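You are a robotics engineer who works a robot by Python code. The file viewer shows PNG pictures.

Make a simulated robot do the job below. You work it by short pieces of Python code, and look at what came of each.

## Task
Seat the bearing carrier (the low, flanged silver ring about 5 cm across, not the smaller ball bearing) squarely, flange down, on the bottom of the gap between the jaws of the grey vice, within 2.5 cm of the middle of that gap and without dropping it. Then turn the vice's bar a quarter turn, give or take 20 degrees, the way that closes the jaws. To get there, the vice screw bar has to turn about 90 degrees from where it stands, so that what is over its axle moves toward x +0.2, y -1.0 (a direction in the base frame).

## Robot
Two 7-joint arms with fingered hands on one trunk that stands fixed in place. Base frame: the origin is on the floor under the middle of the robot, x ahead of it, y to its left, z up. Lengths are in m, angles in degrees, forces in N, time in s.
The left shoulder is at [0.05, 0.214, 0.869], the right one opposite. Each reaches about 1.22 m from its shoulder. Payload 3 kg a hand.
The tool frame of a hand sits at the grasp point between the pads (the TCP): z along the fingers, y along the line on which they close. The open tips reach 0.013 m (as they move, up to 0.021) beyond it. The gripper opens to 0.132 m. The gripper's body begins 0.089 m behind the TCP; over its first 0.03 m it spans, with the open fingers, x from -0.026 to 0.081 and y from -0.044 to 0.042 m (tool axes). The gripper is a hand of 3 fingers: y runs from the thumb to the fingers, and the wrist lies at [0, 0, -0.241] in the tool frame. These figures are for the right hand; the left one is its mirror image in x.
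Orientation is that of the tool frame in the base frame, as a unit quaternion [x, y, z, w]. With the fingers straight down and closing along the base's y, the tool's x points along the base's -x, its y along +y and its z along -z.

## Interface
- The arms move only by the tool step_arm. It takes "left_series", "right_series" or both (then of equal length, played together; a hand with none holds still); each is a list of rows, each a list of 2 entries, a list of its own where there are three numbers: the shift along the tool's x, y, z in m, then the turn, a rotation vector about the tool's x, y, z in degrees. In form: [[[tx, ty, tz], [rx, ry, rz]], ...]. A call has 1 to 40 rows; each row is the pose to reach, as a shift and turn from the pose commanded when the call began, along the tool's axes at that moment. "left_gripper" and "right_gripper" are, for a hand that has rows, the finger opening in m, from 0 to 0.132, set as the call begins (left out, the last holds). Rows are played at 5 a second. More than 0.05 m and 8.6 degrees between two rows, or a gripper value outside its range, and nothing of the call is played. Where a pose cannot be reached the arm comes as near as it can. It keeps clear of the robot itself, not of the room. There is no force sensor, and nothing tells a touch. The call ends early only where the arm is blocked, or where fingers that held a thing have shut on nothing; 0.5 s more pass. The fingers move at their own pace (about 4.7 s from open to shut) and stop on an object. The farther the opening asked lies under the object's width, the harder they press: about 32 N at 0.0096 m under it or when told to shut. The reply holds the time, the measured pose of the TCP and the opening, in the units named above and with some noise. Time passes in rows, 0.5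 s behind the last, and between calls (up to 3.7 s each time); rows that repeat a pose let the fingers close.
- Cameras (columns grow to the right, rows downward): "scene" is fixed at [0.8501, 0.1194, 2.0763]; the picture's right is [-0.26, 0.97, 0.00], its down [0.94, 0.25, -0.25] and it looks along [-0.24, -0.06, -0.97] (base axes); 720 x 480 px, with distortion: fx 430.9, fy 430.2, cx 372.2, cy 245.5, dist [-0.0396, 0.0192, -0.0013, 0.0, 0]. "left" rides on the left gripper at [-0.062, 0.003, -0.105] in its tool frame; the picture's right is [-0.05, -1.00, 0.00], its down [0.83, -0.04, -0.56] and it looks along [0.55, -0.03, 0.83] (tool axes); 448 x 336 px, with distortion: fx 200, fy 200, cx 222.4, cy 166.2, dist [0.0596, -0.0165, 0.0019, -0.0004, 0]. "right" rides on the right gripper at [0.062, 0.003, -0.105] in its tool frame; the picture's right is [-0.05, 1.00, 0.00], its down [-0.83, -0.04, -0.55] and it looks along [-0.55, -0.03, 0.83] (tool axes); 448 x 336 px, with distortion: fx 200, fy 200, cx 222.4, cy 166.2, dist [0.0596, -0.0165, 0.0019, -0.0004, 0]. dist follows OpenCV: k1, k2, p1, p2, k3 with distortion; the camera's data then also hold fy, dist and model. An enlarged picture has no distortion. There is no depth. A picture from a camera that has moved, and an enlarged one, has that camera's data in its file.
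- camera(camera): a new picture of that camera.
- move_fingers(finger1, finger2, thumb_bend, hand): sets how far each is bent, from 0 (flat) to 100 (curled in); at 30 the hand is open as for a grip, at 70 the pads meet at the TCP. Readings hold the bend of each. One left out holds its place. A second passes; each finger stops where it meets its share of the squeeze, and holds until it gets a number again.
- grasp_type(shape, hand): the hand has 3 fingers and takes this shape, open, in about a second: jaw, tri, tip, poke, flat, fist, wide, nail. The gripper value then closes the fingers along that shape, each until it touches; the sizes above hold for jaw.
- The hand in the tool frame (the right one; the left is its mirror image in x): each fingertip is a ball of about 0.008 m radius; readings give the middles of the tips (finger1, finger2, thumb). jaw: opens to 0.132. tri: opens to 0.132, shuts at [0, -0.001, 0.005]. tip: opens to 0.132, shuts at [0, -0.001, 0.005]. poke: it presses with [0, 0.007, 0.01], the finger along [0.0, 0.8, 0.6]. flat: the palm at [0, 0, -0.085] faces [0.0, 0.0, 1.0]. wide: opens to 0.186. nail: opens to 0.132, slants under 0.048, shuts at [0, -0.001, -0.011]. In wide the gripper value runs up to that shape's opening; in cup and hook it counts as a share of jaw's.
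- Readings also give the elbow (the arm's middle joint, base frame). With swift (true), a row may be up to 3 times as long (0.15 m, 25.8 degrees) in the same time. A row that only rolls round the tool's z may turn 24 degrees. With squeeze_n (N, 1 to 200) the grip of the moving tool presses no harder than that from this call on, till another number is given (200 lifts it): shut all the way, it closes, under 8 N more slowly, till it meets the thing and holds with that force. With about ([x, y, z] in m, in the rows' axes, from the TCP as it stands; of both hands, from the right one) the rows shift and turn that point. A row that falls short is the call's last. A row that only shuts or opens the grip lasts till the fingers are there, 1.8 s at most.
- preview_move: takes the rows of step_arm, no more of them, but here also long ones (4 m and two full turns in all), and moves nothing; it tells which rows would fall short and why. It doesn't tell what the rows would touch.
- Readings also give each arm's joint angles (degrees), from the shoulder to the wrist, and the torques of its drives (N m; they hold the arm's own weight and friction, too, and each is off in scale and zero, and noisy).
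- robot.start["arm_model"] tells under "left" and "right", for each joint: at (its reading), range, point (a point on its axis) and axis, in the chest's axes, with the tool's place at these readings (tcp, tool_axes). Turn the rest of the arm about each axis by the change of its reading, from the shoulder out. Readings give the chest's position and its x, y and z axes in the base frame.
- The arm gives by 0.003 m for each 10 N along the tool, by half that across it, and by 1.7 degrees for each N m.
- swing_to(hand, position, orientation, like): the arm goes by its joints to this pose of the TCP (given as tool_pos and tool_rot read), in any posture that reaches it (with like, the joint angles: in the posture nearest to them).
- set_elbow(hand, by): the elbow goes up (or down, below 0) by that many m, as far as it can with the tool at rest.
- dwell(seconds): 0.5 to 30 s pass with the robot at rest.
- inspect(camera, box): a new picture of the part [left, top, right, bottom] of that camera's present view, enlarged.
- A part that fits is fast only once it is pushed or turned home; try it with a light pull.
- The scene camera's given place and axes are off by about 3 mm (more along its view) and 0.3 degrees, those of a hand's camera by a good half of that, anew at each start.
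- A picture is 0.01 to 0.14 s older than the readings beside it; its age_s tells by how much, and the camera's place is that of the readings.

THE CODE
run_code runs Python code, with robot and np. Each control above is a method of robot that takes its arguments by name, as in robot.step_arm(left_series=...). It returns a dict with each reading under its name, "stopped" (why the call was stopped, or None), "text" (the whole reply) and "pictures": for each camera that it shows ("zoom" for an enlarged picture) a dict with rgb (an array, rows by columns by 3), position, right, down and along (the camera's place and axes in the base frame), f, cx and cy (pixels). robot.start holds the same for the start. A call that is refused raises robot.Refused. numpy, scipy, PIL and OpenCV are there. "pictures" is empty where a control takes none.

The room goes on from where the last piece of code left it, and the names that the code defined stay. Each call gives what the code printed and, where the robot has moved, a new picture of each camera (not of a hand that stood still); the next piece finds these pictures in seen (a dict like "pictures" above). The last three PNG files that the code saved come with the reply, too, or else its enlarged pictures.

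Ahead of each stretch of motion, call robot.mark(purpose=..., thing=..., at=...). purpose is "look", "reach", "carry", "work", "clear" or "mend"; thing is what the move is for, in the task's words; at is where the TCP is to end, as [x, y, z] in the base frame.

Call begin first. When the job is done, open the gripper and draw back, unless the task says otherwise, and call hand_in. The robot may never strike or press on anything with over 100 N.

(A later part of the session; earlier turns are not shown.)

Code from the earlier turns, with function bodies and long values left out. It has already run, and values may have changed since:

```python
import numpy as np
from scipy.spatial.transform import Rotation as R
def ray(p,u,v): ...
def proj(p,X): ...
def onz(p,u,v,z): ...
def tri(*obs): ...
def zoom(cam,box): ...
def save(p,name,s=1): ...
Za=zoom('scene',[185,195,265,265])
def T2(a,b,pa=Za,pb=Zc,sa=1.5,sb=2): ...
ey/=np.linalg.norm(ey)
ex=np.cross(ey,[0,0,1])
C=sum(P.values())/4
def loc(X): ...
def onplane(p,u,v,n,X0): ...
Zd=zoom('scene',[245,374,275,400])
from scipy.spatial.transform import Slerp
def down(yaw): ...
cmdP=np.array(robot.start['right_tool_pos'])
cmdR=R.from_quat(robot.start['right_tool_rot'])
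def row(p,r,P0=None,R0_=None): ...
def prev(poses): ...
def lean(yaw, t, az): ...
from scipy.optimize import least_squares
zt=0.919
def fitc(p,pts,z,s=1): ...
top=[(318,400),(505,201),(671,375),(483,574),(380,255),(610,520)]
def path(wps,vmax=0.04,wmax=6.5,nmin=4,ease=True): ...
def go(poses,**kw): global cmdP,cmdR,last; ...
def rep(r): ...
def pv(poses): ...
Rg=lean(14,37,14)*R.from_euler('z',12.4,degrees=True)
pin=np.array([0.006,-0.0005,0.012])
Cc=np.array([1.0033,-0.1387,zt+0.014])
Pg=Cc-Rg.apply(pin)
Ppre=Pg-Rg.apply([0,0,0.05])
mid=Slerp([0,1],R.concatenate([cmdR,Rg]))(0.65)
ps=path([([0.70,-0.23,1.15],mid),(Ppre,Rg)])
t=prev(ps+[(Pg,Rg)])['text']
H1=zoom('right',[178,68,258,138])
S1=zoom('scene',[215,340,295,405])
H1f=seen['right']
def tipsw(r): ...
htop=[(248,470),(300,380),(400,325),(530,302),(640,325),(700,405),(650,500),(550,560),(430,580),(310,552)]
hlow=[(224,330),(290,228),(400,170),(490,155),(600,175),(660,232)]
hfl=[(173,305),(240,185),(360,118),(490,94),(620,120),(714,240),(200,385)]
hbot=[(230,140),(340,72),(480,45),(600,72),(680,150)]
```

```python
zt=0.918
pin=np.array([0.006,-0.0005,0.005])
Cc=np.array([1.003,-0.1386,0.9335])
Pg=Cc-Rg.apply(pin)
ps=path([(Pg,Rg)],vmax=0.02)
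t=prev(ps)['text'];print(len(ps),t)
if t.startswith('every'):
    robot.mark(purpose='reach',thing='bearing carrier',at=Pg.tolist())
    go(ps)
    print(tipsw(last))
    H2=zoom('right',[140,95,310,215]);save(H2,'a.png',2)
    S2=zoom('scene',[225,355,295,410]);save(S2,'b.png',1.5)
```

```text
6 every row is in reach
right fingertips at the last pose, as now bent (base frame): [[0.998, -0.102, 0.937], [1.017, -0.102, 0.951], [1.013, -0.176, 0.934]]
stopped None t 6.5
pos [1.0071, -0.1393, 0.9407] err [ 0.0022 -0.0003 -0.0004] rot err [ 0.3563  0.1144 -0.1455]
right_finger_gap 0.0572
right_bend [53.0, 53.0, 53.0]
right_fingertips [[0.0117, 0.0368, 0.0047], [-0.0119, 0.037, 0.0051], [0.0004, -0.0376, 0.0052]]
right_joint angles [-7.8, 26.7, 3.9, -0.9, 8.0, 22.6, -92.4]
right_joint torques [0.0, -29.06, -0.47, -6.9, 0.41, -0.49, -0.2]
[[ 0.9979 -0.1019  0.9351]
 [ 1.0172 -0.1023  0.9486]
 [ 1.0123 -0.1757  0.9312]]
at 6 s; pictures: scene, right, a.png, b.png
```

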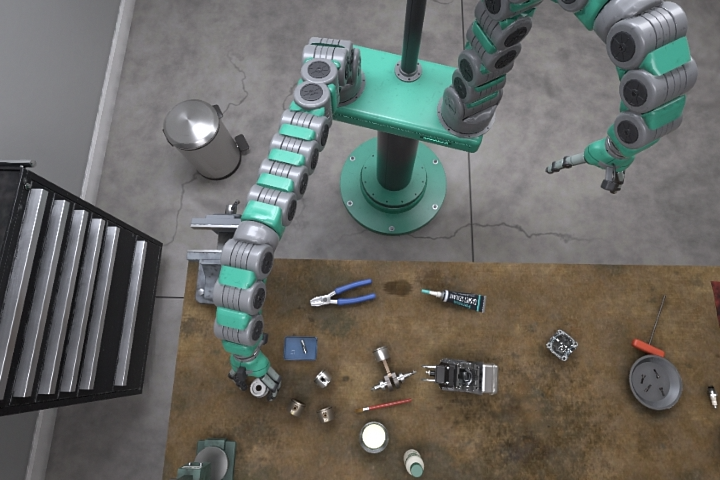

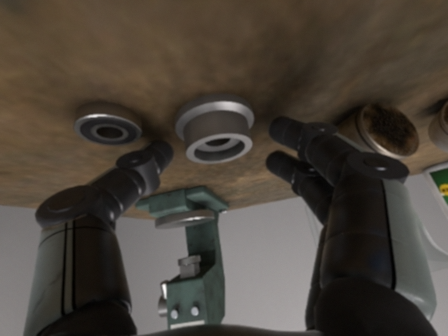

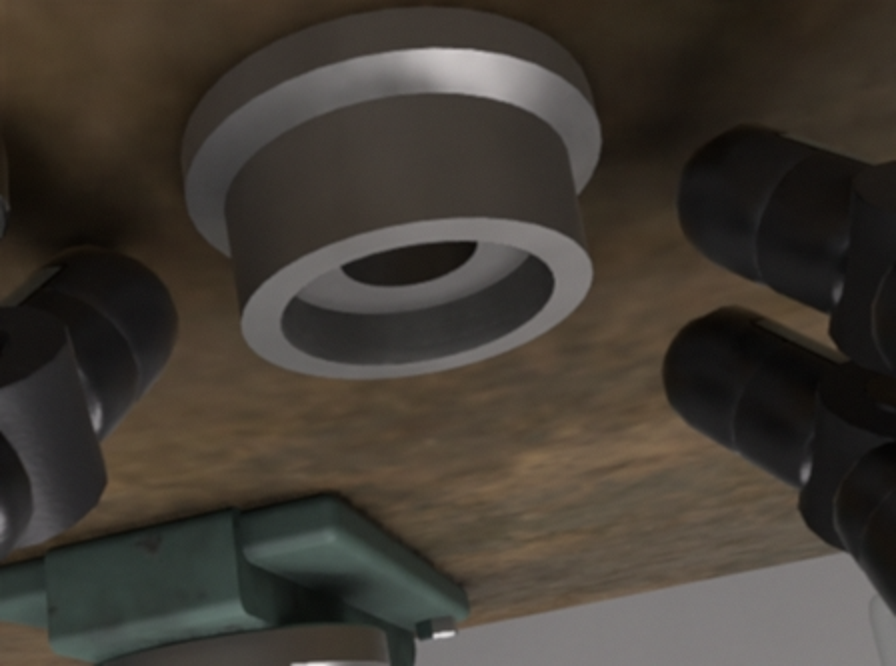

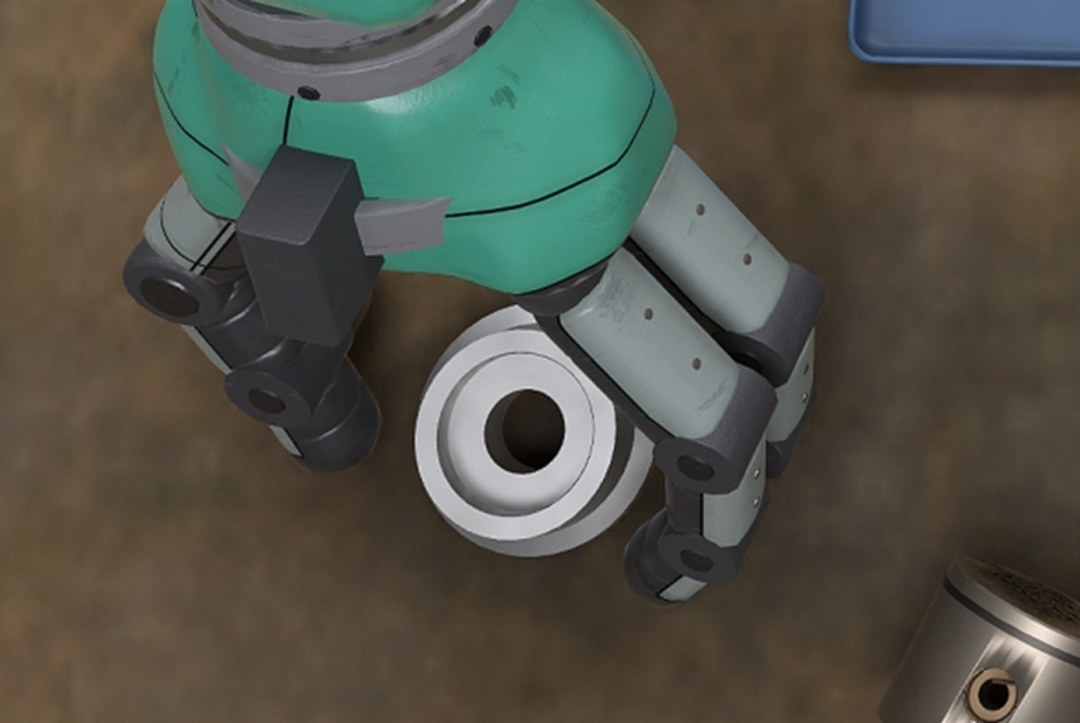

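```python
def fit3(p,pts,r,z0,s=2):
    def res(a):
        Q=np.array([onz(p,u/s,v/s,a[2])[:2] for u,v in pts]);return np.linalg.norm(Q-a[:2],axis=1)-r
    c=fitc(p,pts,z0,s);return least_squares(res,[c[0],c[1],z0]).x
top2=[(241,326),(290,268),(380,229),(480,217),(560,231),(593,272),(550,327),(460,365),(360,379),(280,366)]
c=fit3(H2,top2,0.0196,0.94);print(c,tipsw(last)[[0,2]].mean(0))
if np.linalg.norm(c[:2]-tipsw(last)[[0,2]].mean(0)[:2])<0.003:
    last=robot.move_fingers(finger1=70,thumb_bend=70,hand='right');rep(last);print(last['text'])
    H3=zoom('right',[140,95,310,215]);save(H3,'a.png',2)
    S3=zoom('scene',[225,355,295,410]);save(S3,'b.png',1.5)
```

```text
[ 1.0056 -0.14    0.9402] [ 1.0051 -0.1388  0.9331]
stopped None t 7.7
pos [1.0058, -0.1405, 0.9433] err [ 0.0009 -0.0015  0.0022] rot err [ 0.3577  0.0057 -0.1538]
right_finger_gap 0.0355
right_bend [56.0, 53.0, 66.0]
right_fingertips [[0.0123, 0.029, 0.0092], [-0.0119, 0.037, 0.0051], [0.0, -0.0196, 0.0066]]
right_joint angles [-7.8, 26.6, 3.9, -0.8, 8.0, 22.5, -92.5]
right_joint torques [-0.67, -24.92, -1.0, -4.32, 0.46, -0.35, -0.2]
time: 7.7
left_tool_pos: [0.3421, 0.4869, 1.1607]
left_tool_rot: [0.0, 1.0, 0.0, 0.0]
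left_finger_gap: 0.1321
left_shape: jaw
left_bend: [30.0, 30.0, 30.0]
left_fingertips: [[-0.0117, 0.0742, 0.005], [0.012, 0.0742, 0.005], [-0.0004, -0.0747, 0.0046]]
left_joint angles: [41.9, 0.2, 0.7, 21.3, -1.4, 31.4, 47.9]
left_joint torques: [0.57, -13.05, 0.02, -4.17, -0.07, -0.02, -0.01]
left_elbow: [0.1574, 0.3203, 1.4892]
right_tool_pos: [1.0058, -0.1405, 0.9433]
right_tool_rot: [-0.011, 0.948, 0.075, 0.309]
right_finger_gap: 0.0355
right_shape: fingers
right_bend: [56.0, 53.0, 66.0]
right_fingertips: [[0.0123, 0.029, 0.0092], [-0.0119, 0.037, 0.0051], [0.0, -0.0196, 0.0066]]
right_joint angles: [-7.8, 26.6, 3.9, -0.8, 8.0, 22.5, -92.5]
right_joint torques: [-0.67, -24.92, -1.0, -4.32, 0.46, -0.35, -0.2]
right_elbow: [0.5887, -0.189, 1.1536]
chest position: [0.0006, 0.0008, 0.9523]
chest axes: [[1.0, 0.0, 0.0], [0.0, 1.0, 0.0], [0.0, 0.0, 1.0]]
at 8 s; pictures: scene, right, a.png, b.png
```

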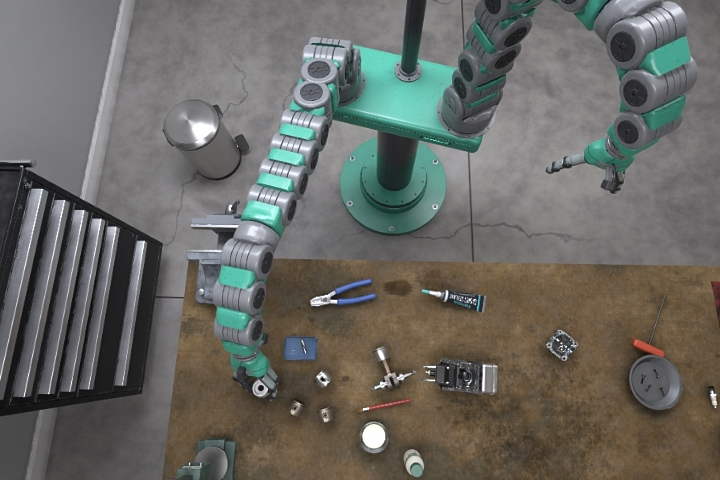

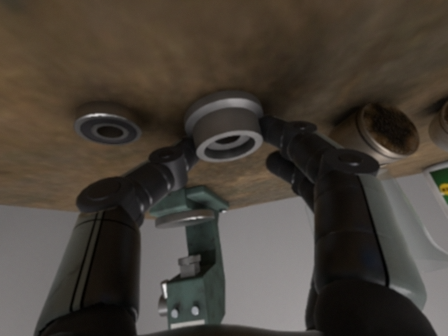

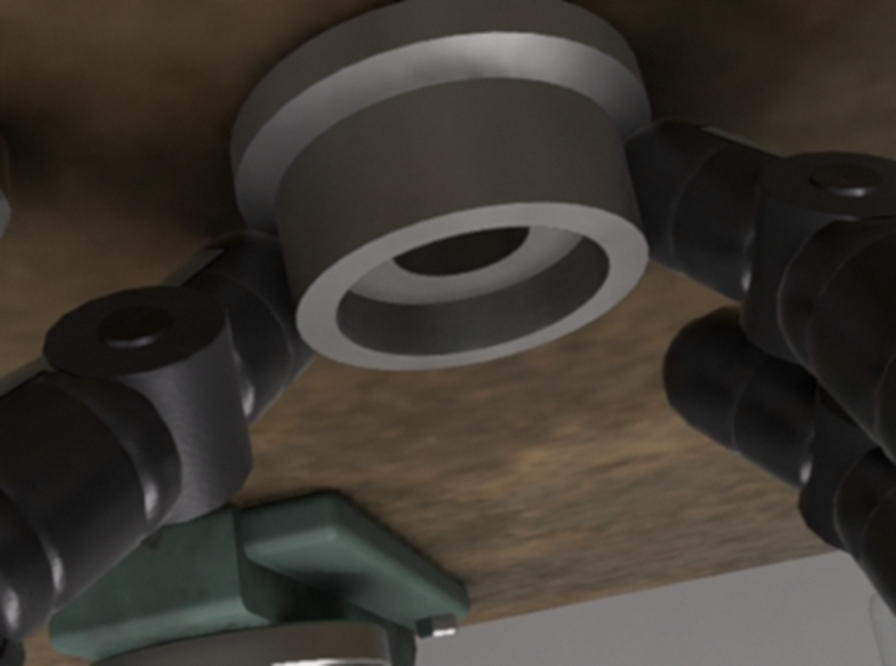

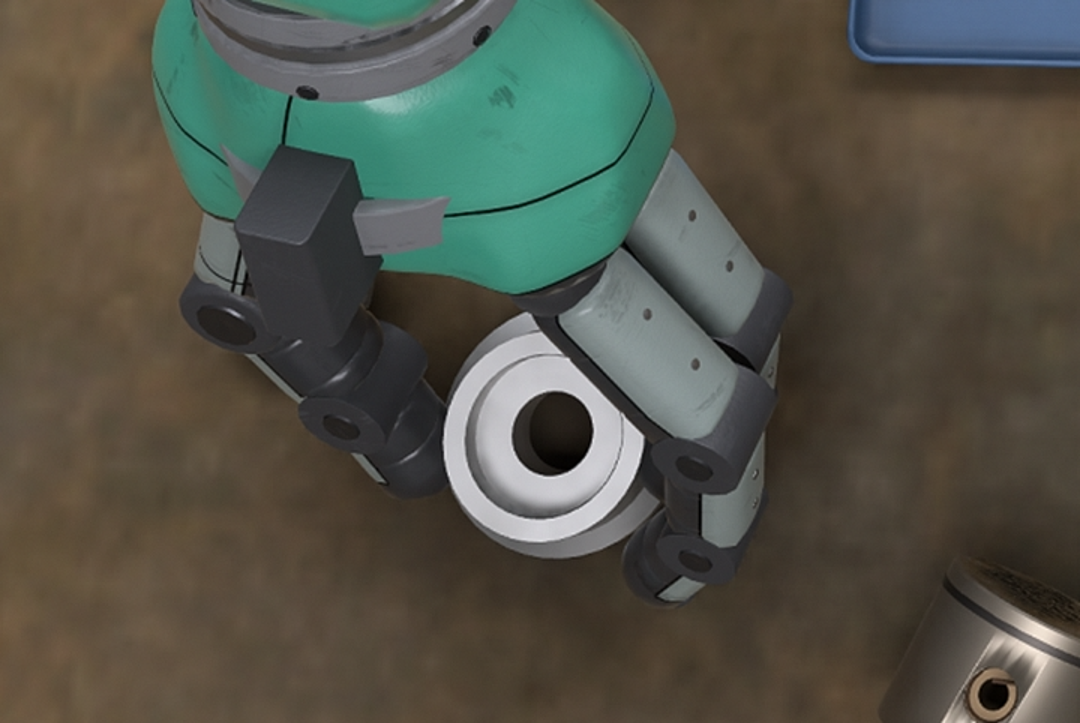

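```python
RING=dict(top=(0.0196,0.022),low=(0.0201,0.008),fl=(0.024,0.006),cb=(0.0153,0.022))
def fitpose(obs,x0):
    def res(a):
        n=np.array([a[3],a[4],1.]);n/=np.linalg.norm(n);out=[]
        for p,k,pts,s in obs:
            r,h=RING[k];c=a[:3]+n*h
            e1=np.cross(n,[0,1,0]);e1/=np.linalg.norm(e1);e2=np.cross(n,e1)
            th=np.linspace(0,2*np.pi,721);uv=proj(p,c+r*(np.outer(np.cos(th),e1)+np.outer(np.sin(th),e2)))*s
            for q in pts:
                i=np.argmin(np.linalg.norm(uv[:-1]-q,axis=1));t=uv[i+1]-uv[i];t/=np.linalg.norm(t);d=np.array(q)-uv[i]
                out.append(t[0]*d[1]-t[1]*d[0])
        return np.array(out)
    f=least_squares(res,[*x0,0,0],x_scale=[1e-3]*3+[0.02]*2,diff_step=None)
    return f.x[:3],np.degrees(np.arctan(f.x[3:])),np.sqrt(np.mean(f.fun**2))
print(fitpose([(H1,'top',htop,2),(H1,'low',hlow,2),(H1,'fl',hfl,2)],[1.004,-0.14,0.918]))
print(fitpose([(H2,'top',top2,2),(H2,'low',[(226,200),(300,122),(430,94),(530,113)],2),(H2,'fl',[(185,185),(270,92),(440,48),(560,79),(601,140)],2)],[1.004,-0.14,0.918]))
top3=[(296,320),(340,262),(430,220),(540,202),(615,214),(649,254),(610,308),(520,351),(410,369),(335,358)]
print(fitpose([(H3,'top',top3,2),(H3,'low',[(275,200),(350,114),(490,78),(580,93)],2),(H3,'fl',[(236,180),(320,84),(500,32),(600,53),(650,115)],2)],[1.004,-0.135,0.918]))
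print(tipsw(last))
```

```text
(array([ 1.0039, -0.1401,  0.9181]), array([-0.0109,  0.1202]), np.float64(2.1487740283697465))
(array([ 1.0052, -0.1402,  0.9184]), array([0.1274, 0.465 ]), np.float64(1.2433100991685715))
(array([ 1.003 , -0.1353,  0.9193]), array([0.0778, 1.3648]), np.float64(0.855537347256906))
[[ 0.9993 -0.1101  0.9327]
 [ 1.0159 -0.1035  0.9512]
 [ 1.011  -0.1589  0.9354]]
at 8 s; pictures: none, as the robot has not moved
```

```python
spot=np.array([0.755,-0.146])
dxy=np.r_[spot-np.array([1.002,-0.134]),0]
Pset=Pg+dxy+[0,0,0.0005]
ps=path([(Pg+[-0.03,0,0.032],Rg),(Pg+dxy*0.5+[0,0,0.045],Rg),(Pset+[0.012,0,0.026],Rg),(Pset+[0,0,0.006],Rg)],vmax=0.026)
ps+=[(Pset+[0,0,0.002],Rg),(Pset,Rg)]
t=prev(ps)['text'];print(len(ps),t)
print(np.array([p for p,_ in ps]))
if t.startswith('every'):
    robot.mark(purpose='carry',thing='bearing carrier',at=Pset.tolist())
    go(ps)
    H4=zoom('right',[140,85,310,215]);save(H4,'a.png',2)
    S4=zoom('scene',[235,255,325,330]);save(S4,'b.png',1.5)
```

```text
16 every row is in reach
right fingertips at the last pose, as now bent (base frame): [[0.754, -0.121, 0.932], [0.77, -0.114, 0.951], [0.766, -0.17, 0.935]]
[[ 1.0005 -0.139   0.9478]
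 [ 0.9911 -0.139   0.9607]
 [ 0.976  -0.139   0.9727]
 [ 0.9549 -0.1396  0.9783]
 [ 0.9306 -0.1413  0.9826]
 [ 0.9051 -0.1433  0.9852]
 [ 0.8803 -0.145   0.9861]
 [ 0.8548 -0.1466  0.9851]
 [ 0.8281 -0.1483  0.9825]
 [ 0.8026 -0.1498  0.9781]
 [ 0.7806 -0.1508  0.9721]
 [ 0.7677 -0.151   0.9659]
 [ 0.7608 -0.151   0.9543]
 [ 0.7579 -0.151   0.9476]
 [ 0.7579 -0.151   0.9436]
 [ 0.7579 -0.151   0.9416]]
stopped None t 11.2
pos [0.7598, -0.1509, 0.9447] err [0.0019 0.0001 0.0031] rot err [ 0.2859 -0.0961 -0.306 ]
right_finger_gap 0.0355
right_bend [56.0, 53.0, 67.0]
right_fingertips [[0.0123, 0.029, 0.0092], [-0.0119, 0.037, 0.0051], [0.0, -0.0196, 0.0066]]
right_joint angles [-6.0, 9.7, 5.3, 25.1, 2.3, 4.7, -95.5]
right_joint torques [-0.4, -20.39, -1.35, -5.55, 0.19, -0.8, -0.12]
at 11 s; pictures: scene, right, a.png, b.png
```

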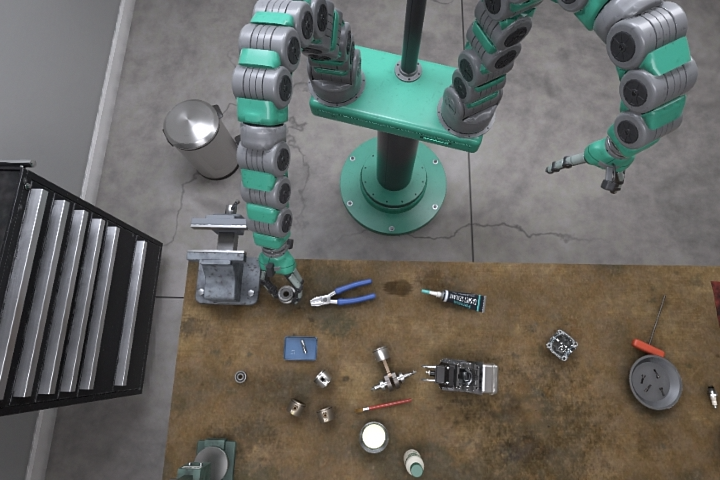

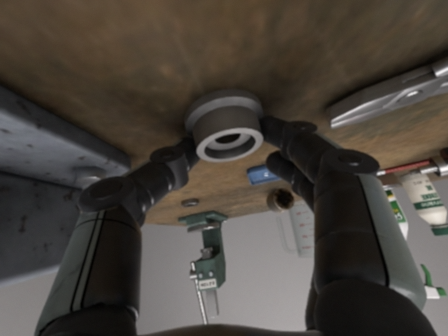

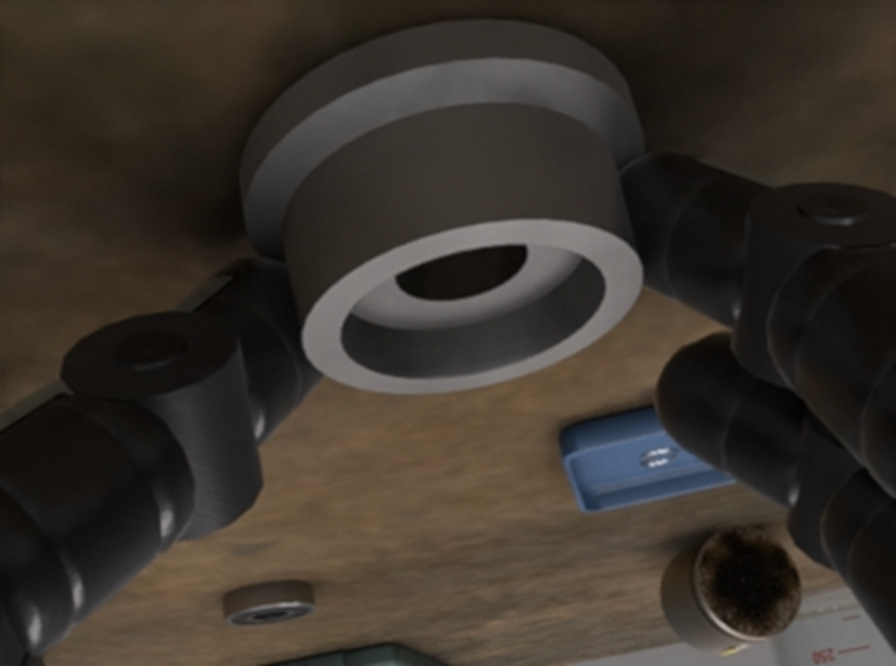

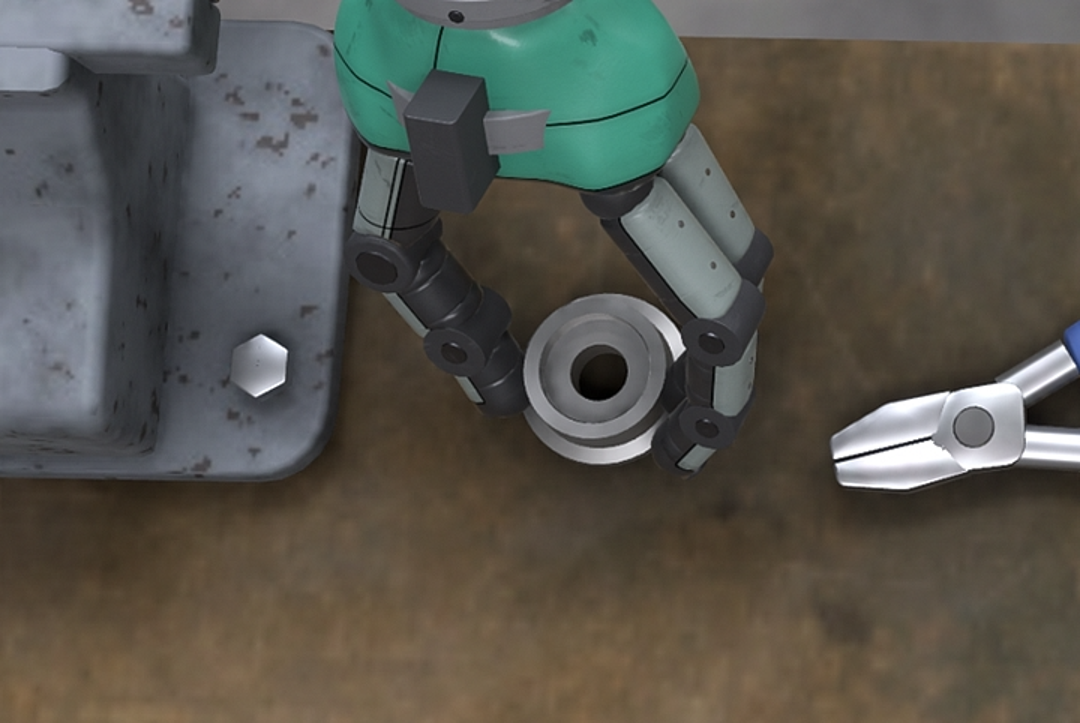

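```python
top4=[(301,338),(345,279),(430,237),(535,219),(610,234),(644,275),(605,330),(520,374),(415,393),(338,381)]
print(fitpose([(H4,'top',top4,2),(H4,'low',[(283,228),(355,140),(495,103),(580,122)],2),(H4,'fl',[(244,205),(325,108),(495,57),(595,80),(645,143)],2)],[0.757,-0.147,0.918]))
print(tipsw(last))
for i in range(3):
    r=robot.camera(camera='right');print(r.get('right_tool_pos'),r['pictures']['right']['position'])
print(H4['position'])
```

```text
(array([ 0.7561, -0.146 ,  0.9212]), array([-1.7035,  1.4444]), np.float64(1.221371939407394))
[[ 0.7534 -0.1205  0.934 ]
 [ 0.77   -0.1139  0.9526]
 [ 0.7649 -0.1693  0.9368]]
None [ 0.6492 -0.1609  0.9929]
None [ 0.6492 -0.1609  0.9929]
None [ 0.6492 -0.1609  0.9929]
[ 0.6492 -0.1609  0.9929]
at 11 s; pictures: none, as the robot has not moved
```

```python
off=np.array([0.0018,-0.0002,0.0022])
Rv=down(13.9)
cen=np.array([0.7557,-0.1457,0.9405])
Pv=cen-off-Rv.apply([0,0.001,0])
Plow=Pset+[0,0,-0.002]
robot.mark(purpose='carry',thing='bearing carrier',at=Plow.tolist())
go([(Plow,Rg)])
mid=Slerp([0,1],R.concatenate([Rg,Rv]))(0.5)
ps=[(Plow,Rg)]+path([((Plow+Pv)/2+[0,0,0.003],mid),(Pv,Rv)],wmax=6.5)
tp=np.array([[0.012,0.039,0.005],[-0.012,0.039,0.005],[0,-0.04,0.005]])
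for p,q in ps:
    w=p+off+q.apply(tp);print(w[:,2],np.linalg.norm(w[:,:2]-cen[:2],axis=1))
t=prev(ps)['text'];print(len(ps),t)
if t.startswith('every'):
    robot.mark(purpose='reach',thing='bearing carrier',at=Pv.tolist())
    go(ps,right_gripper=0.062)
    print(last['right_shape'])
    H5=zoom('right',[140,85,310,215]);save(H5,'a.png',2)
    S5=zoom('scene',[235,255,325,330]);save(S5,'b.png',1.5)
```

```text
stopped None t 11.7
pos [0.7604, -0.1508, 0.943] err [0.0025 0.0002 0.0034] rot err [ 0.2859 -0.0961 -0.306 ]
right_finger_gap 0.0354
right_bend [56.0, 53.0, 67.0]
right_fingertips [[0.0123, 0.029, 0.0092], [-0.0119, 0.037, 0.0051], [0.0, -0.0196, 0.0066]]
right_joint angles [-6.0, 9.7, 5.3, 25.2, 2.2, 4.6, -95.6]
right_joint torques [-0.89, -16.71, -1.3, -1.99, -0.02, 0.36, -0.22]
[0.9358 0.9499 0.9326] [0.0345 0.0364 0.0453]
[0.9361 0.9497 0.9333] [0.0347 0.0366 0.0452]
[0.9367 0.949  0.9346] [0.0351 0.037  0.0448]
[0.9372 0.9478 0.936 ] [0.0357 0.0376 0.0442]
[0.9375 0.946  0.937 ] [0.0365 0.0382 0.0436]
[0.9376 0.9438 0.9376] [0.0373 0.0387 0.0429]
[0.9371 0.941  0.9373] [0.0383 0.0391 0.0422]
[0.9365 0.9384 0.9366] [0.039  0.0395 0.0416]
[0.9358 0.9365 0.9359] [0.0396 0.0397 0.0412]
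[0.9355 0.9355 0.9355] [0.0398 0.0398 0.041 ]
10 every row is in reach
right fingertips at the last pose, as now bent (base frame): [[0.738, -0.121, 0.931], [0.759, -0.108, 0.935], [0.761, -0.166, 0.933]]
stopped None t 16.0
pos [0.7542, -0.1462, 0.9394] err [0.0001 0.0003 0.0011] rot err [ 0.2274  0.0277 -0.0052]
right_finger_gap 0.0628
right_bend [51.0, 51.0, 51.0]
right_fingertips [[0.0122, 0.0392, 0.0054], [-0.0118, 0.0389, 0.0045], [0.0006, -0.0394, 0.0034]]
right_joint angles [-6.5, 17.9, 0.7, 9.5, -0.7, 29.5, -98.5]
right_joint torques [-0.54, -22.99, -0.1, -5.74, -0.05, 0.46, -0.22]
jaw
at 16 s; pictures: scene, right, a.png, b.png
```

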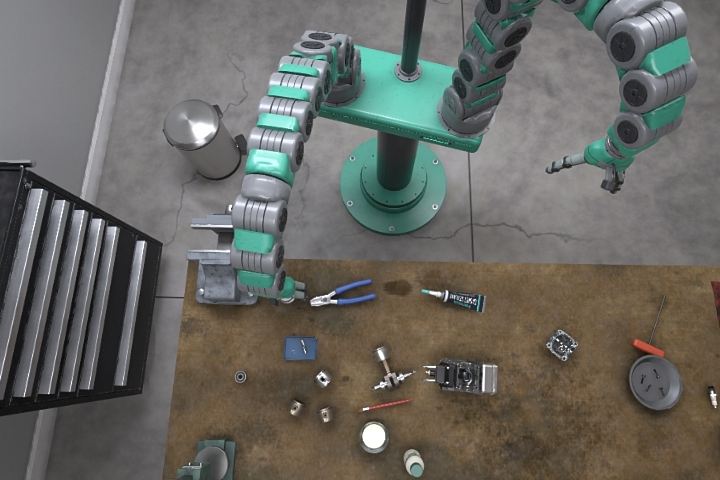

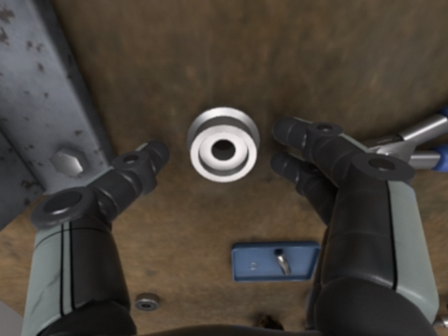

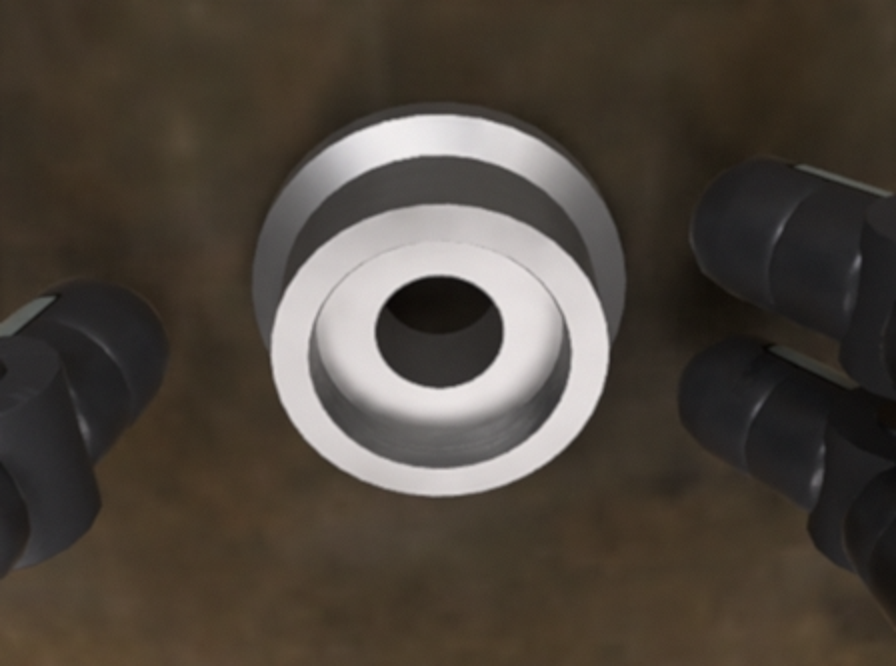

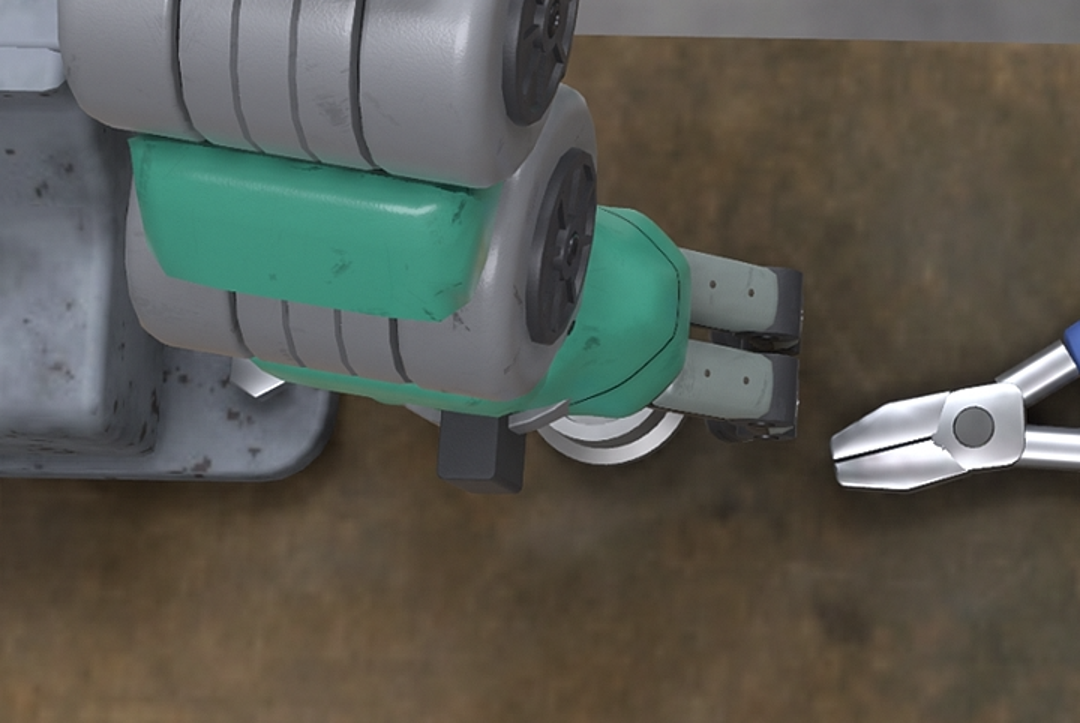

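```python
top5=[(271,355),(310,255),(445,204),(560,246),(609,345),(565,448),(442,496),(320,453)]
f=fitpose([(H5,'top',top5,2),(H5,'low',[(320,208),(440,155),(550,200)],2),(H5,'fl',[(252,285),(300,175),(440,114),(575,170),(626,280)],2)],[0.757,-0.147,0.918]);print(f)
def intool(X,r=None):
    r=r or last;return R.from_quat(r['right_tool_rot']).inv().apply(X-np.array(r['right_tool_pos']))
print(intool(f[0]))
# finger width at knuckles
for z in (0.98,0.99):print(intool(onz(S5,790/1.5,268/1.5,z)),intool(onz(S5,785/1.5,424/1.5,z)))
```

```text
(array([ 0.7565, -0.1451,  0.9194]), array([-0.8317, -0.4771]), np.float64(1.3903942737429755))
[-0.0025  0.0004  0.02  ]
[ 0.0213  0.0612 -0.0404] [-0.0206  0.0622 -0.0403]
[ 0.0196  0.0628 -0.0504] [-0.0219  0.0638 -0.0503]
at 16 s; pictures: none, as the robot has not moved
```

```python
Pv2=cmdP+Rv.apply([-0.002,0,-0.001])
robot.mark(purpose='reach',thing='bearing carrier',at=Pv2.tolist())
go([(Pv2,Rv)]*3,right_gripper=0.0,squeeze_n=15)
H6=zoom('right',[140,85,310,215]);save(H6,'a.png',2)
```

```text
stopped None t 17.1
pos [0.7583, -0.1452, 0.9402] err [0.0022 0.0008 0.0009] rot err [ 0.1137  0.0139 -0.2327]
right_finger_gap 0.037
right_bend [58.0, 59.0, 59.0]
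right_fingertips [[0.012, 0.0273, 0.0051], [-0.0118, 0.0271, 0.0057], [-0.001, -0.0272, 0.0037]]
right_joint angles [-6.5, 18.0, 0.7, 9.2, -0.7, 29.7, -98.4]
right_joint torques [-0.35, -23.11, -0.39, -4.57, -0.02, -0.06, -0.16]
at 17 s; pictures: scene, right, a.png
```

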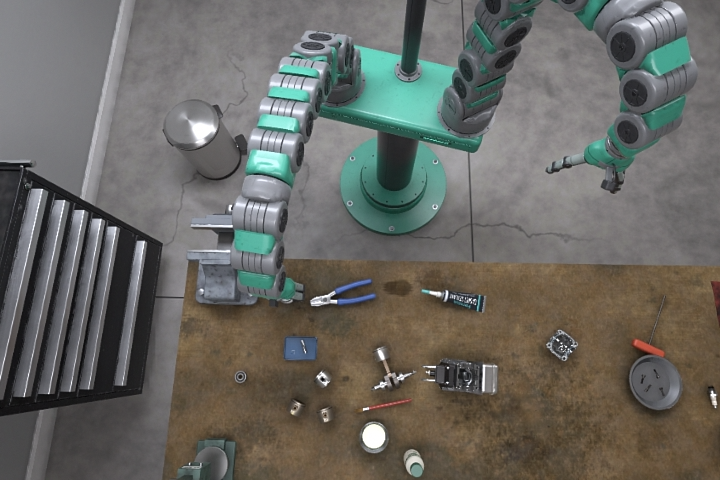

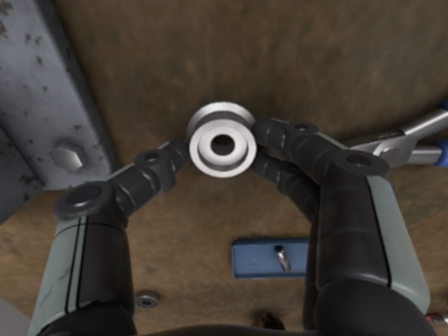

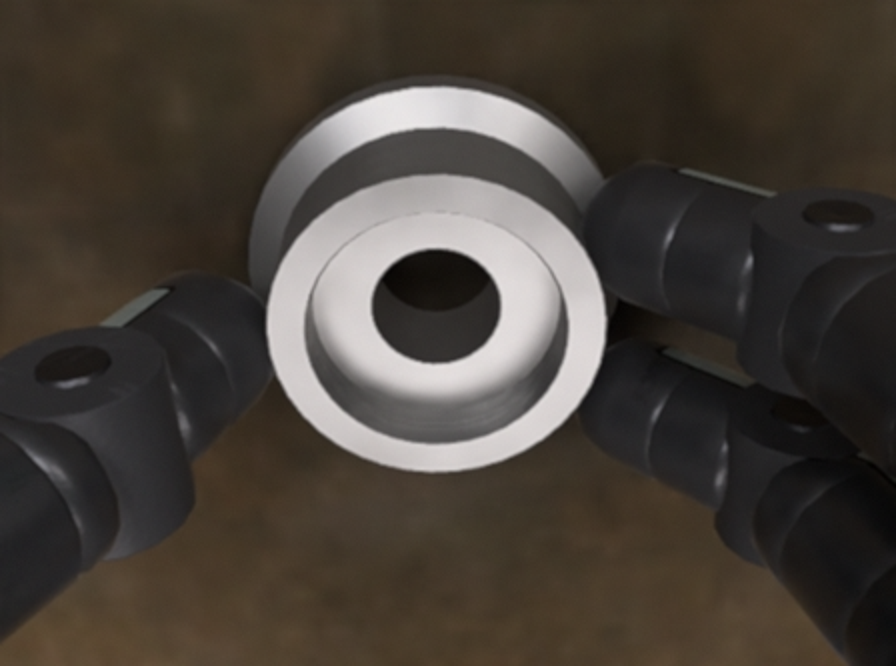

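```python
def W(a,b,z): return np.r_[(C+a*ex+b*ey)[:2],z]
off=np.array([0.0013,0.0002,0.001])
Pab=W(0,0,1.083)-off
ps=path([(cmdP+[-0.002,0,0.02],Rv),(W(0.088,0.156,1.03),Rv),(W(0.04,0.118,1.09),Rv),(Pab,Rv)],vmax=0.026)
print(np.array([loc(p) for p,_ in ps]))
t=prev(ps)['text'];print(len(ps),t)
H6=zoom('right',[140,85,310,215]);save(H6,'a.png',2)
if t.startswith('every'):
    robot.mark(purpose='carry',thing='bearing carrier',at=W(0,0,1.004).tolist())
    go(ps)
    H7=zoom('right',[110,20,340,200]);save(H7,'b.png',2)
    S7=zoom('scene',[180,190,280,270]);save(S7,'c.png',1.5)
```

```text
[[ 0.1193  0.1569  0.9469]
 [ 0.1175  0.1574  0.9616]
 [ 0.1117  0.1578  0.9821]
 [ 0.1011  0.1575  1.0057]
 [ 0.0894  0.1562  1.0274]
 [ 0.0764  0.1516  1.0493]
 [ 0.0604  0.1412  1.0718]
 [ 0.0458  0.1269  1.0872]
 [ 0.0364  0.1106  1.09  ]
 [ 0.0279  0.0915  1.0898]
 [ 0.0194  0.0695  1.0891]
 [ 0.0111  0.0447  1.0874]
 [ 0.0049  0.0238  1.0853]
 [ 0.0007  0.0082  1.0832]
 [-0.0013  0.0001  1.082 ]]
15 every row is in reach
right fingertips at the last pose, as now bent (base frame): [[0.66, -0.305, 1.078], [0.683, -0.299, 1.078], [0.684, -0.353, 1.079]]
stopped None t 20.6
pos [0.6775, -0.3268, 1.0827] err [0.0018 0.0002 0.0007] rot err [ 0.2413 -0.086  -0.1189]
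right_finger_gap 0.0308
right_bend [60.0, 62.0, 61.0]
right_fingertips [[0.0118, 0.0248, 0.0055], [-0.0127, 0.022, 0.0059], [0.0001, -0.0243, 0.0038]]
right_joint angles [2.6, 13.0, 4.7, 9.7, -7.2, 33.9, -113.8]
right_joint torques [-0.24, -20.81, -2.17, -5.64, -0.01, -0.12, -0.13]
at 21 s; pictures: scene, right, a.png, b.png, c.png
```

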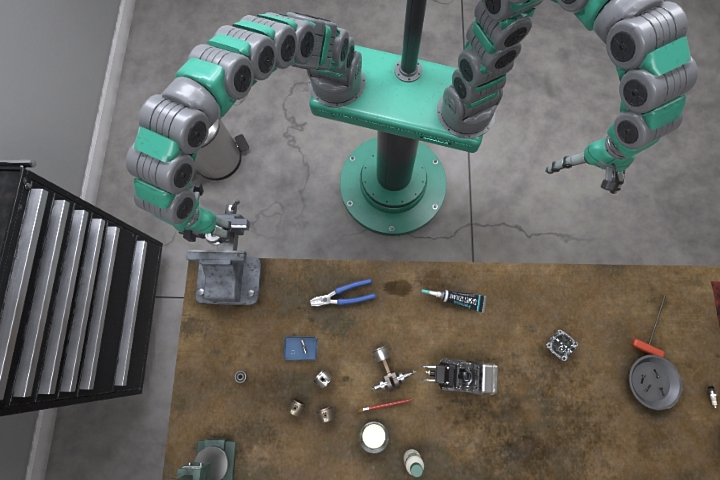

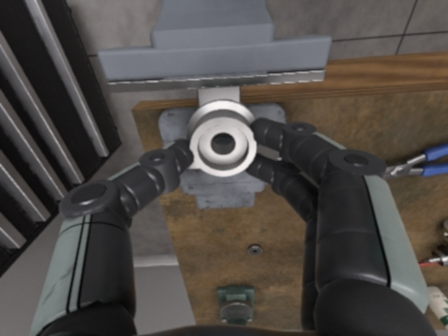

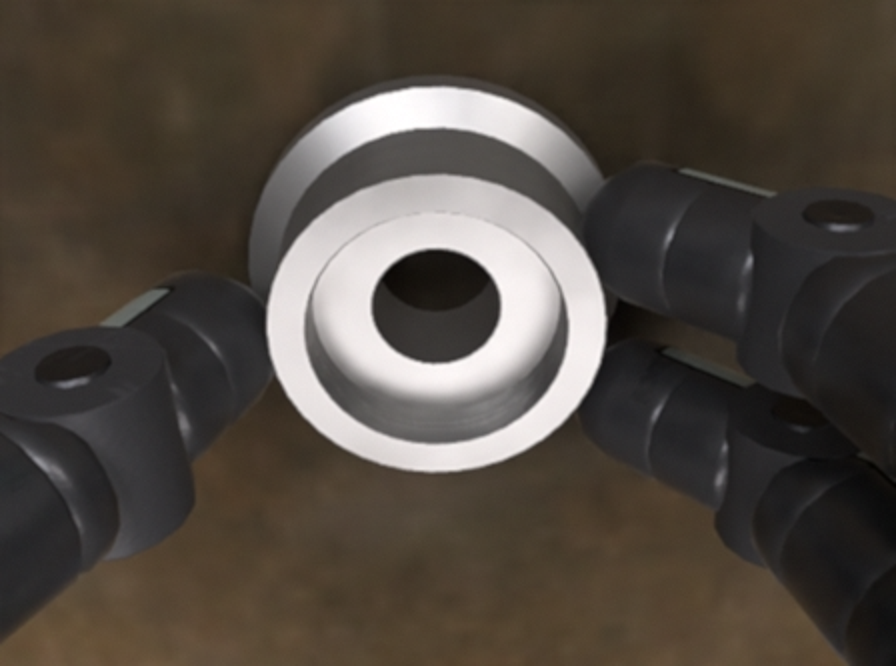

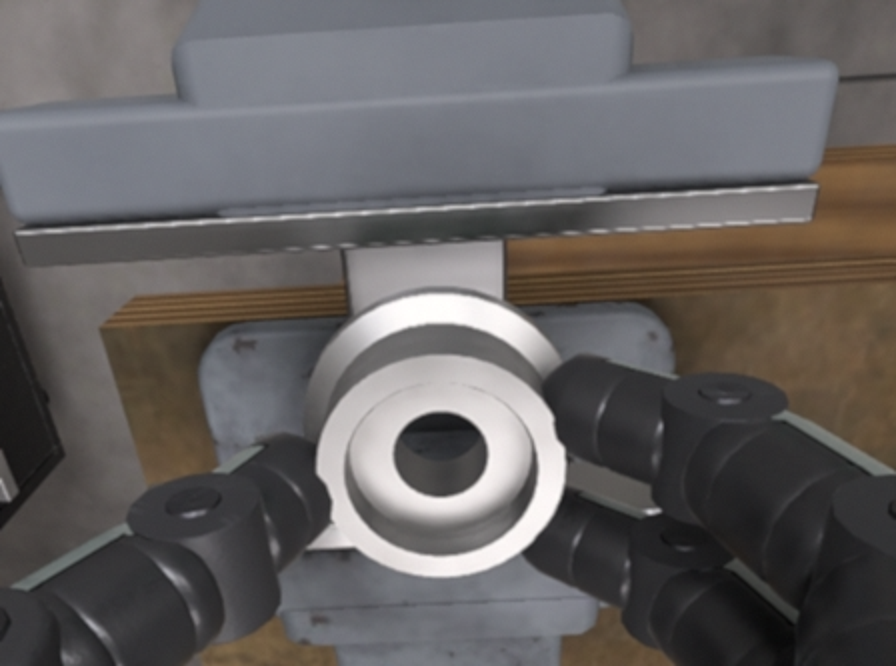

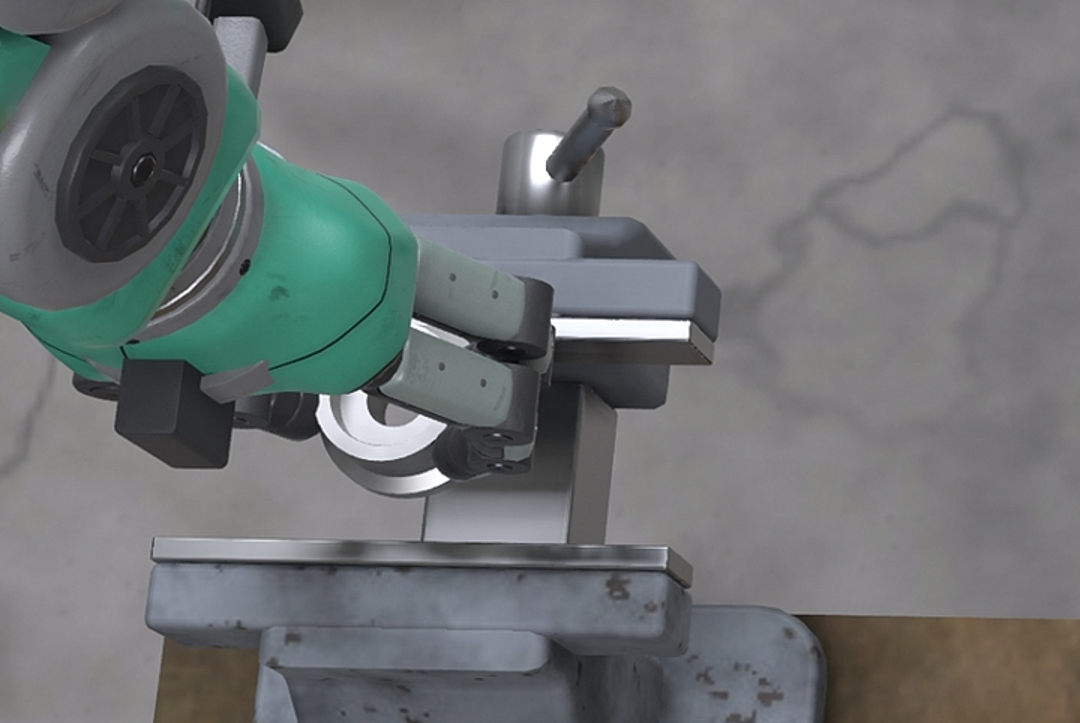

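```python
top7=[(316,465),(350,387),(442,353),(525,381),(566,470),(525,548),(443,577),(355,548)]
f=fitpose([(H7,'top',top7,2),(H7,'low',[(360,353),(440,322),(520,351)],2),(H7,'fl',[(304,420),(340,335),(440,292),(535,333)],2)],[0.677,-0.327,1.062]);print(f,loc(f[0]),intool(f[0]))
for nm,a,b in [('ml in',(181,325),(25,266)),('ml out',(184,305),(16,232)),('mr in',(762,337),(812,220)),('mr out',(763,315),(818,184))]:
    X,e=T2(a,b,pb=H7);print(nm,loc(X),e,loc(onz(H7,b[0]/2,b[1]/2,1.046)))
print('fixed',[loc(onz(H7,u/2,v/2,1.046)) for u,v in [(650,510),(330,525),(320,549)]])
for z in (0.975,0.98,0.983,0.986,0.99):
    print(z,[loc(onz(H7,u/2,v/2,z))[:2] for u,v in [(342,252),(506,241),(348,315),(506,298)]], [loc(onz(Za,u/1.5,v/1.5,z))[:2] for u,v in [(476,384),(642,387)]])
print('scene flange',loc(np.r_[fitc(S7,[(322,435),(345,477),(400,497),(440,488)],f[0][2]+0.003,1.5)[:2],0]))
print('scene top',fitc(S7,[(317,410),(335,447),(380,462),(420,450),(443,428)],f[0][2]+0.022,1.5))
```

```text
(array([ 0.6752, -0.3263,  1.0602]), array([-2.687 , -0.4714]), np.float64(1.0198602060168889)) [-0.0016  0.0009  1.0602] [0.0022 0.0009 0.0225]
ml in [-0.0297 -0.0711  1.0473] [0.0007399152754799489, 0.0007399152754799583] [-0.0295 -0.0726  1.046 ]
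ml out [-0.0352 -0.0714  1.0459] [0.0006158944173520245, 0.0006158944173516785] [-0.0353 -0.0721  1.046 ]
mr in [-0.0298  0.0696  1.0428] [0.0008927942347459469, 0.0008927942347462558] [-0.0298  0.0676  1.046 ]
mr out [-0.0356  0.0694  1.0425] [0.0007591877629104515, 0.0007591877629104482] [-0.0356  0.0674  1.046 ]
fixed [array([0.0288, 0.0455, 1.046 ]), array([ 0.0288, -0.0251,  1.046 ]), array([ 0.0351, -0.0282,  1.046 ])]
0.975 [array([-0.0128, -0.0246]), array([-0.0133,  0.0195]), array([ 0.0042, -0.025 ]), array([0.0018, 0.0195])] [array([-0.0364, -0.0241]), array([-0.0364,  0.0191])]
0.98 [array([-0.014 , -0.0239]), array([-0.0144,  0.0191]), array([ 0.0027, -0.0243]), array([0.0004, 0.0191])] [array([-0.035 , -0.0222]), array([-0.035 ,  0.0208])]
0.983 [array([-0.0146, -0.0235]), array([-0.0151,  0.0189]), array([ 0.0018, -0.0239]), array([-0.0005,  0.0189])] [array([-0.0341, -0.0211]), array([-0.0341,  0.0218])]
0.986 [array([-0.0153, -0.0231]), array([-0.0158,  0.0187]), array([ 0.0008, -0.0235]), array([-0.0014,  0.0186])] [array([-0.0333, -0.02  ]), array([-0.0333,  0.0228])]
0.99 [array([-0.0162, -0.0226]), array([-0.0166,  0.0184]), array([-0.0004, -0.023 ]), array([-0.0026,  0.0183])] [array([-0.0321, -0.0185]), array([-0.0322,  0.0241])]
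scene flange [-0.0021  0.0016  0.    ]
scene top [ 0.6748 -0.3248  0.0184]
at 21 s; pictures: none, as the robot has not moved
```

```python
Rs=R.from_rotvec(ey*1.5,degrees=True)*Rv
d=0.0016*ex-0.002*ey
Pseat=cmdP+d;Pseat[2]=1.003-0.001
ps=path([(cmdP+d+[0,0,-0.014],Rs),(Pseat+[0,0,0.006],Rs)],vmax=0.012)
ps+=[(Pseat+[0,0,0.0035],Rs),(Pseat+[0,0,0.0015],Rs),(Pseat,Rs)]
t=prev(ps)['text'];print(len(ps),t)
if t.startswith('every'):
    robot.mark(purpose='carry',thing='bearing carrier',at=Pseat.tolist())
    go(ps)
    H8=zoom('right',[110,20,340,200]);save(H8,'b.png',2)
    S8=zoom('scene',[180,190,280,270]);save(S8,'c.png',1.5)
```

```text
13 every row is in reach
right fingertips at the last pose, as now bent (base frame): [[0.662, -0.307, 0.998], [0.686, -0.305, 0.998], [0.685, -0.352, 0.999]]
stopped None t 23.5
pos [0.6798, -0.3286, 1.0019] err [ 0.002  -0.0001 -0.0001] rot err [ 0.2011 -0.2067 -0.2346]
right_finger_gap 0.0308
right_bend [60.0, 62.0, 61.0]
right_fingertips [[0.0118, 0.0248, 0.0055], [-0.0127, 0.022, 0.0059], [0.0001, -0.0243, 0.0038]]
right_joint angles [3.2, 13.4, 4.9, 12.9, -7.8, 29.6, -113.0]
right_joint torques [-0.25, -21.18, -1.73, -4.84, -0.07, -0.03, -0.18]
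at 24 s; pictures: scene, right, b.png, c.png
```

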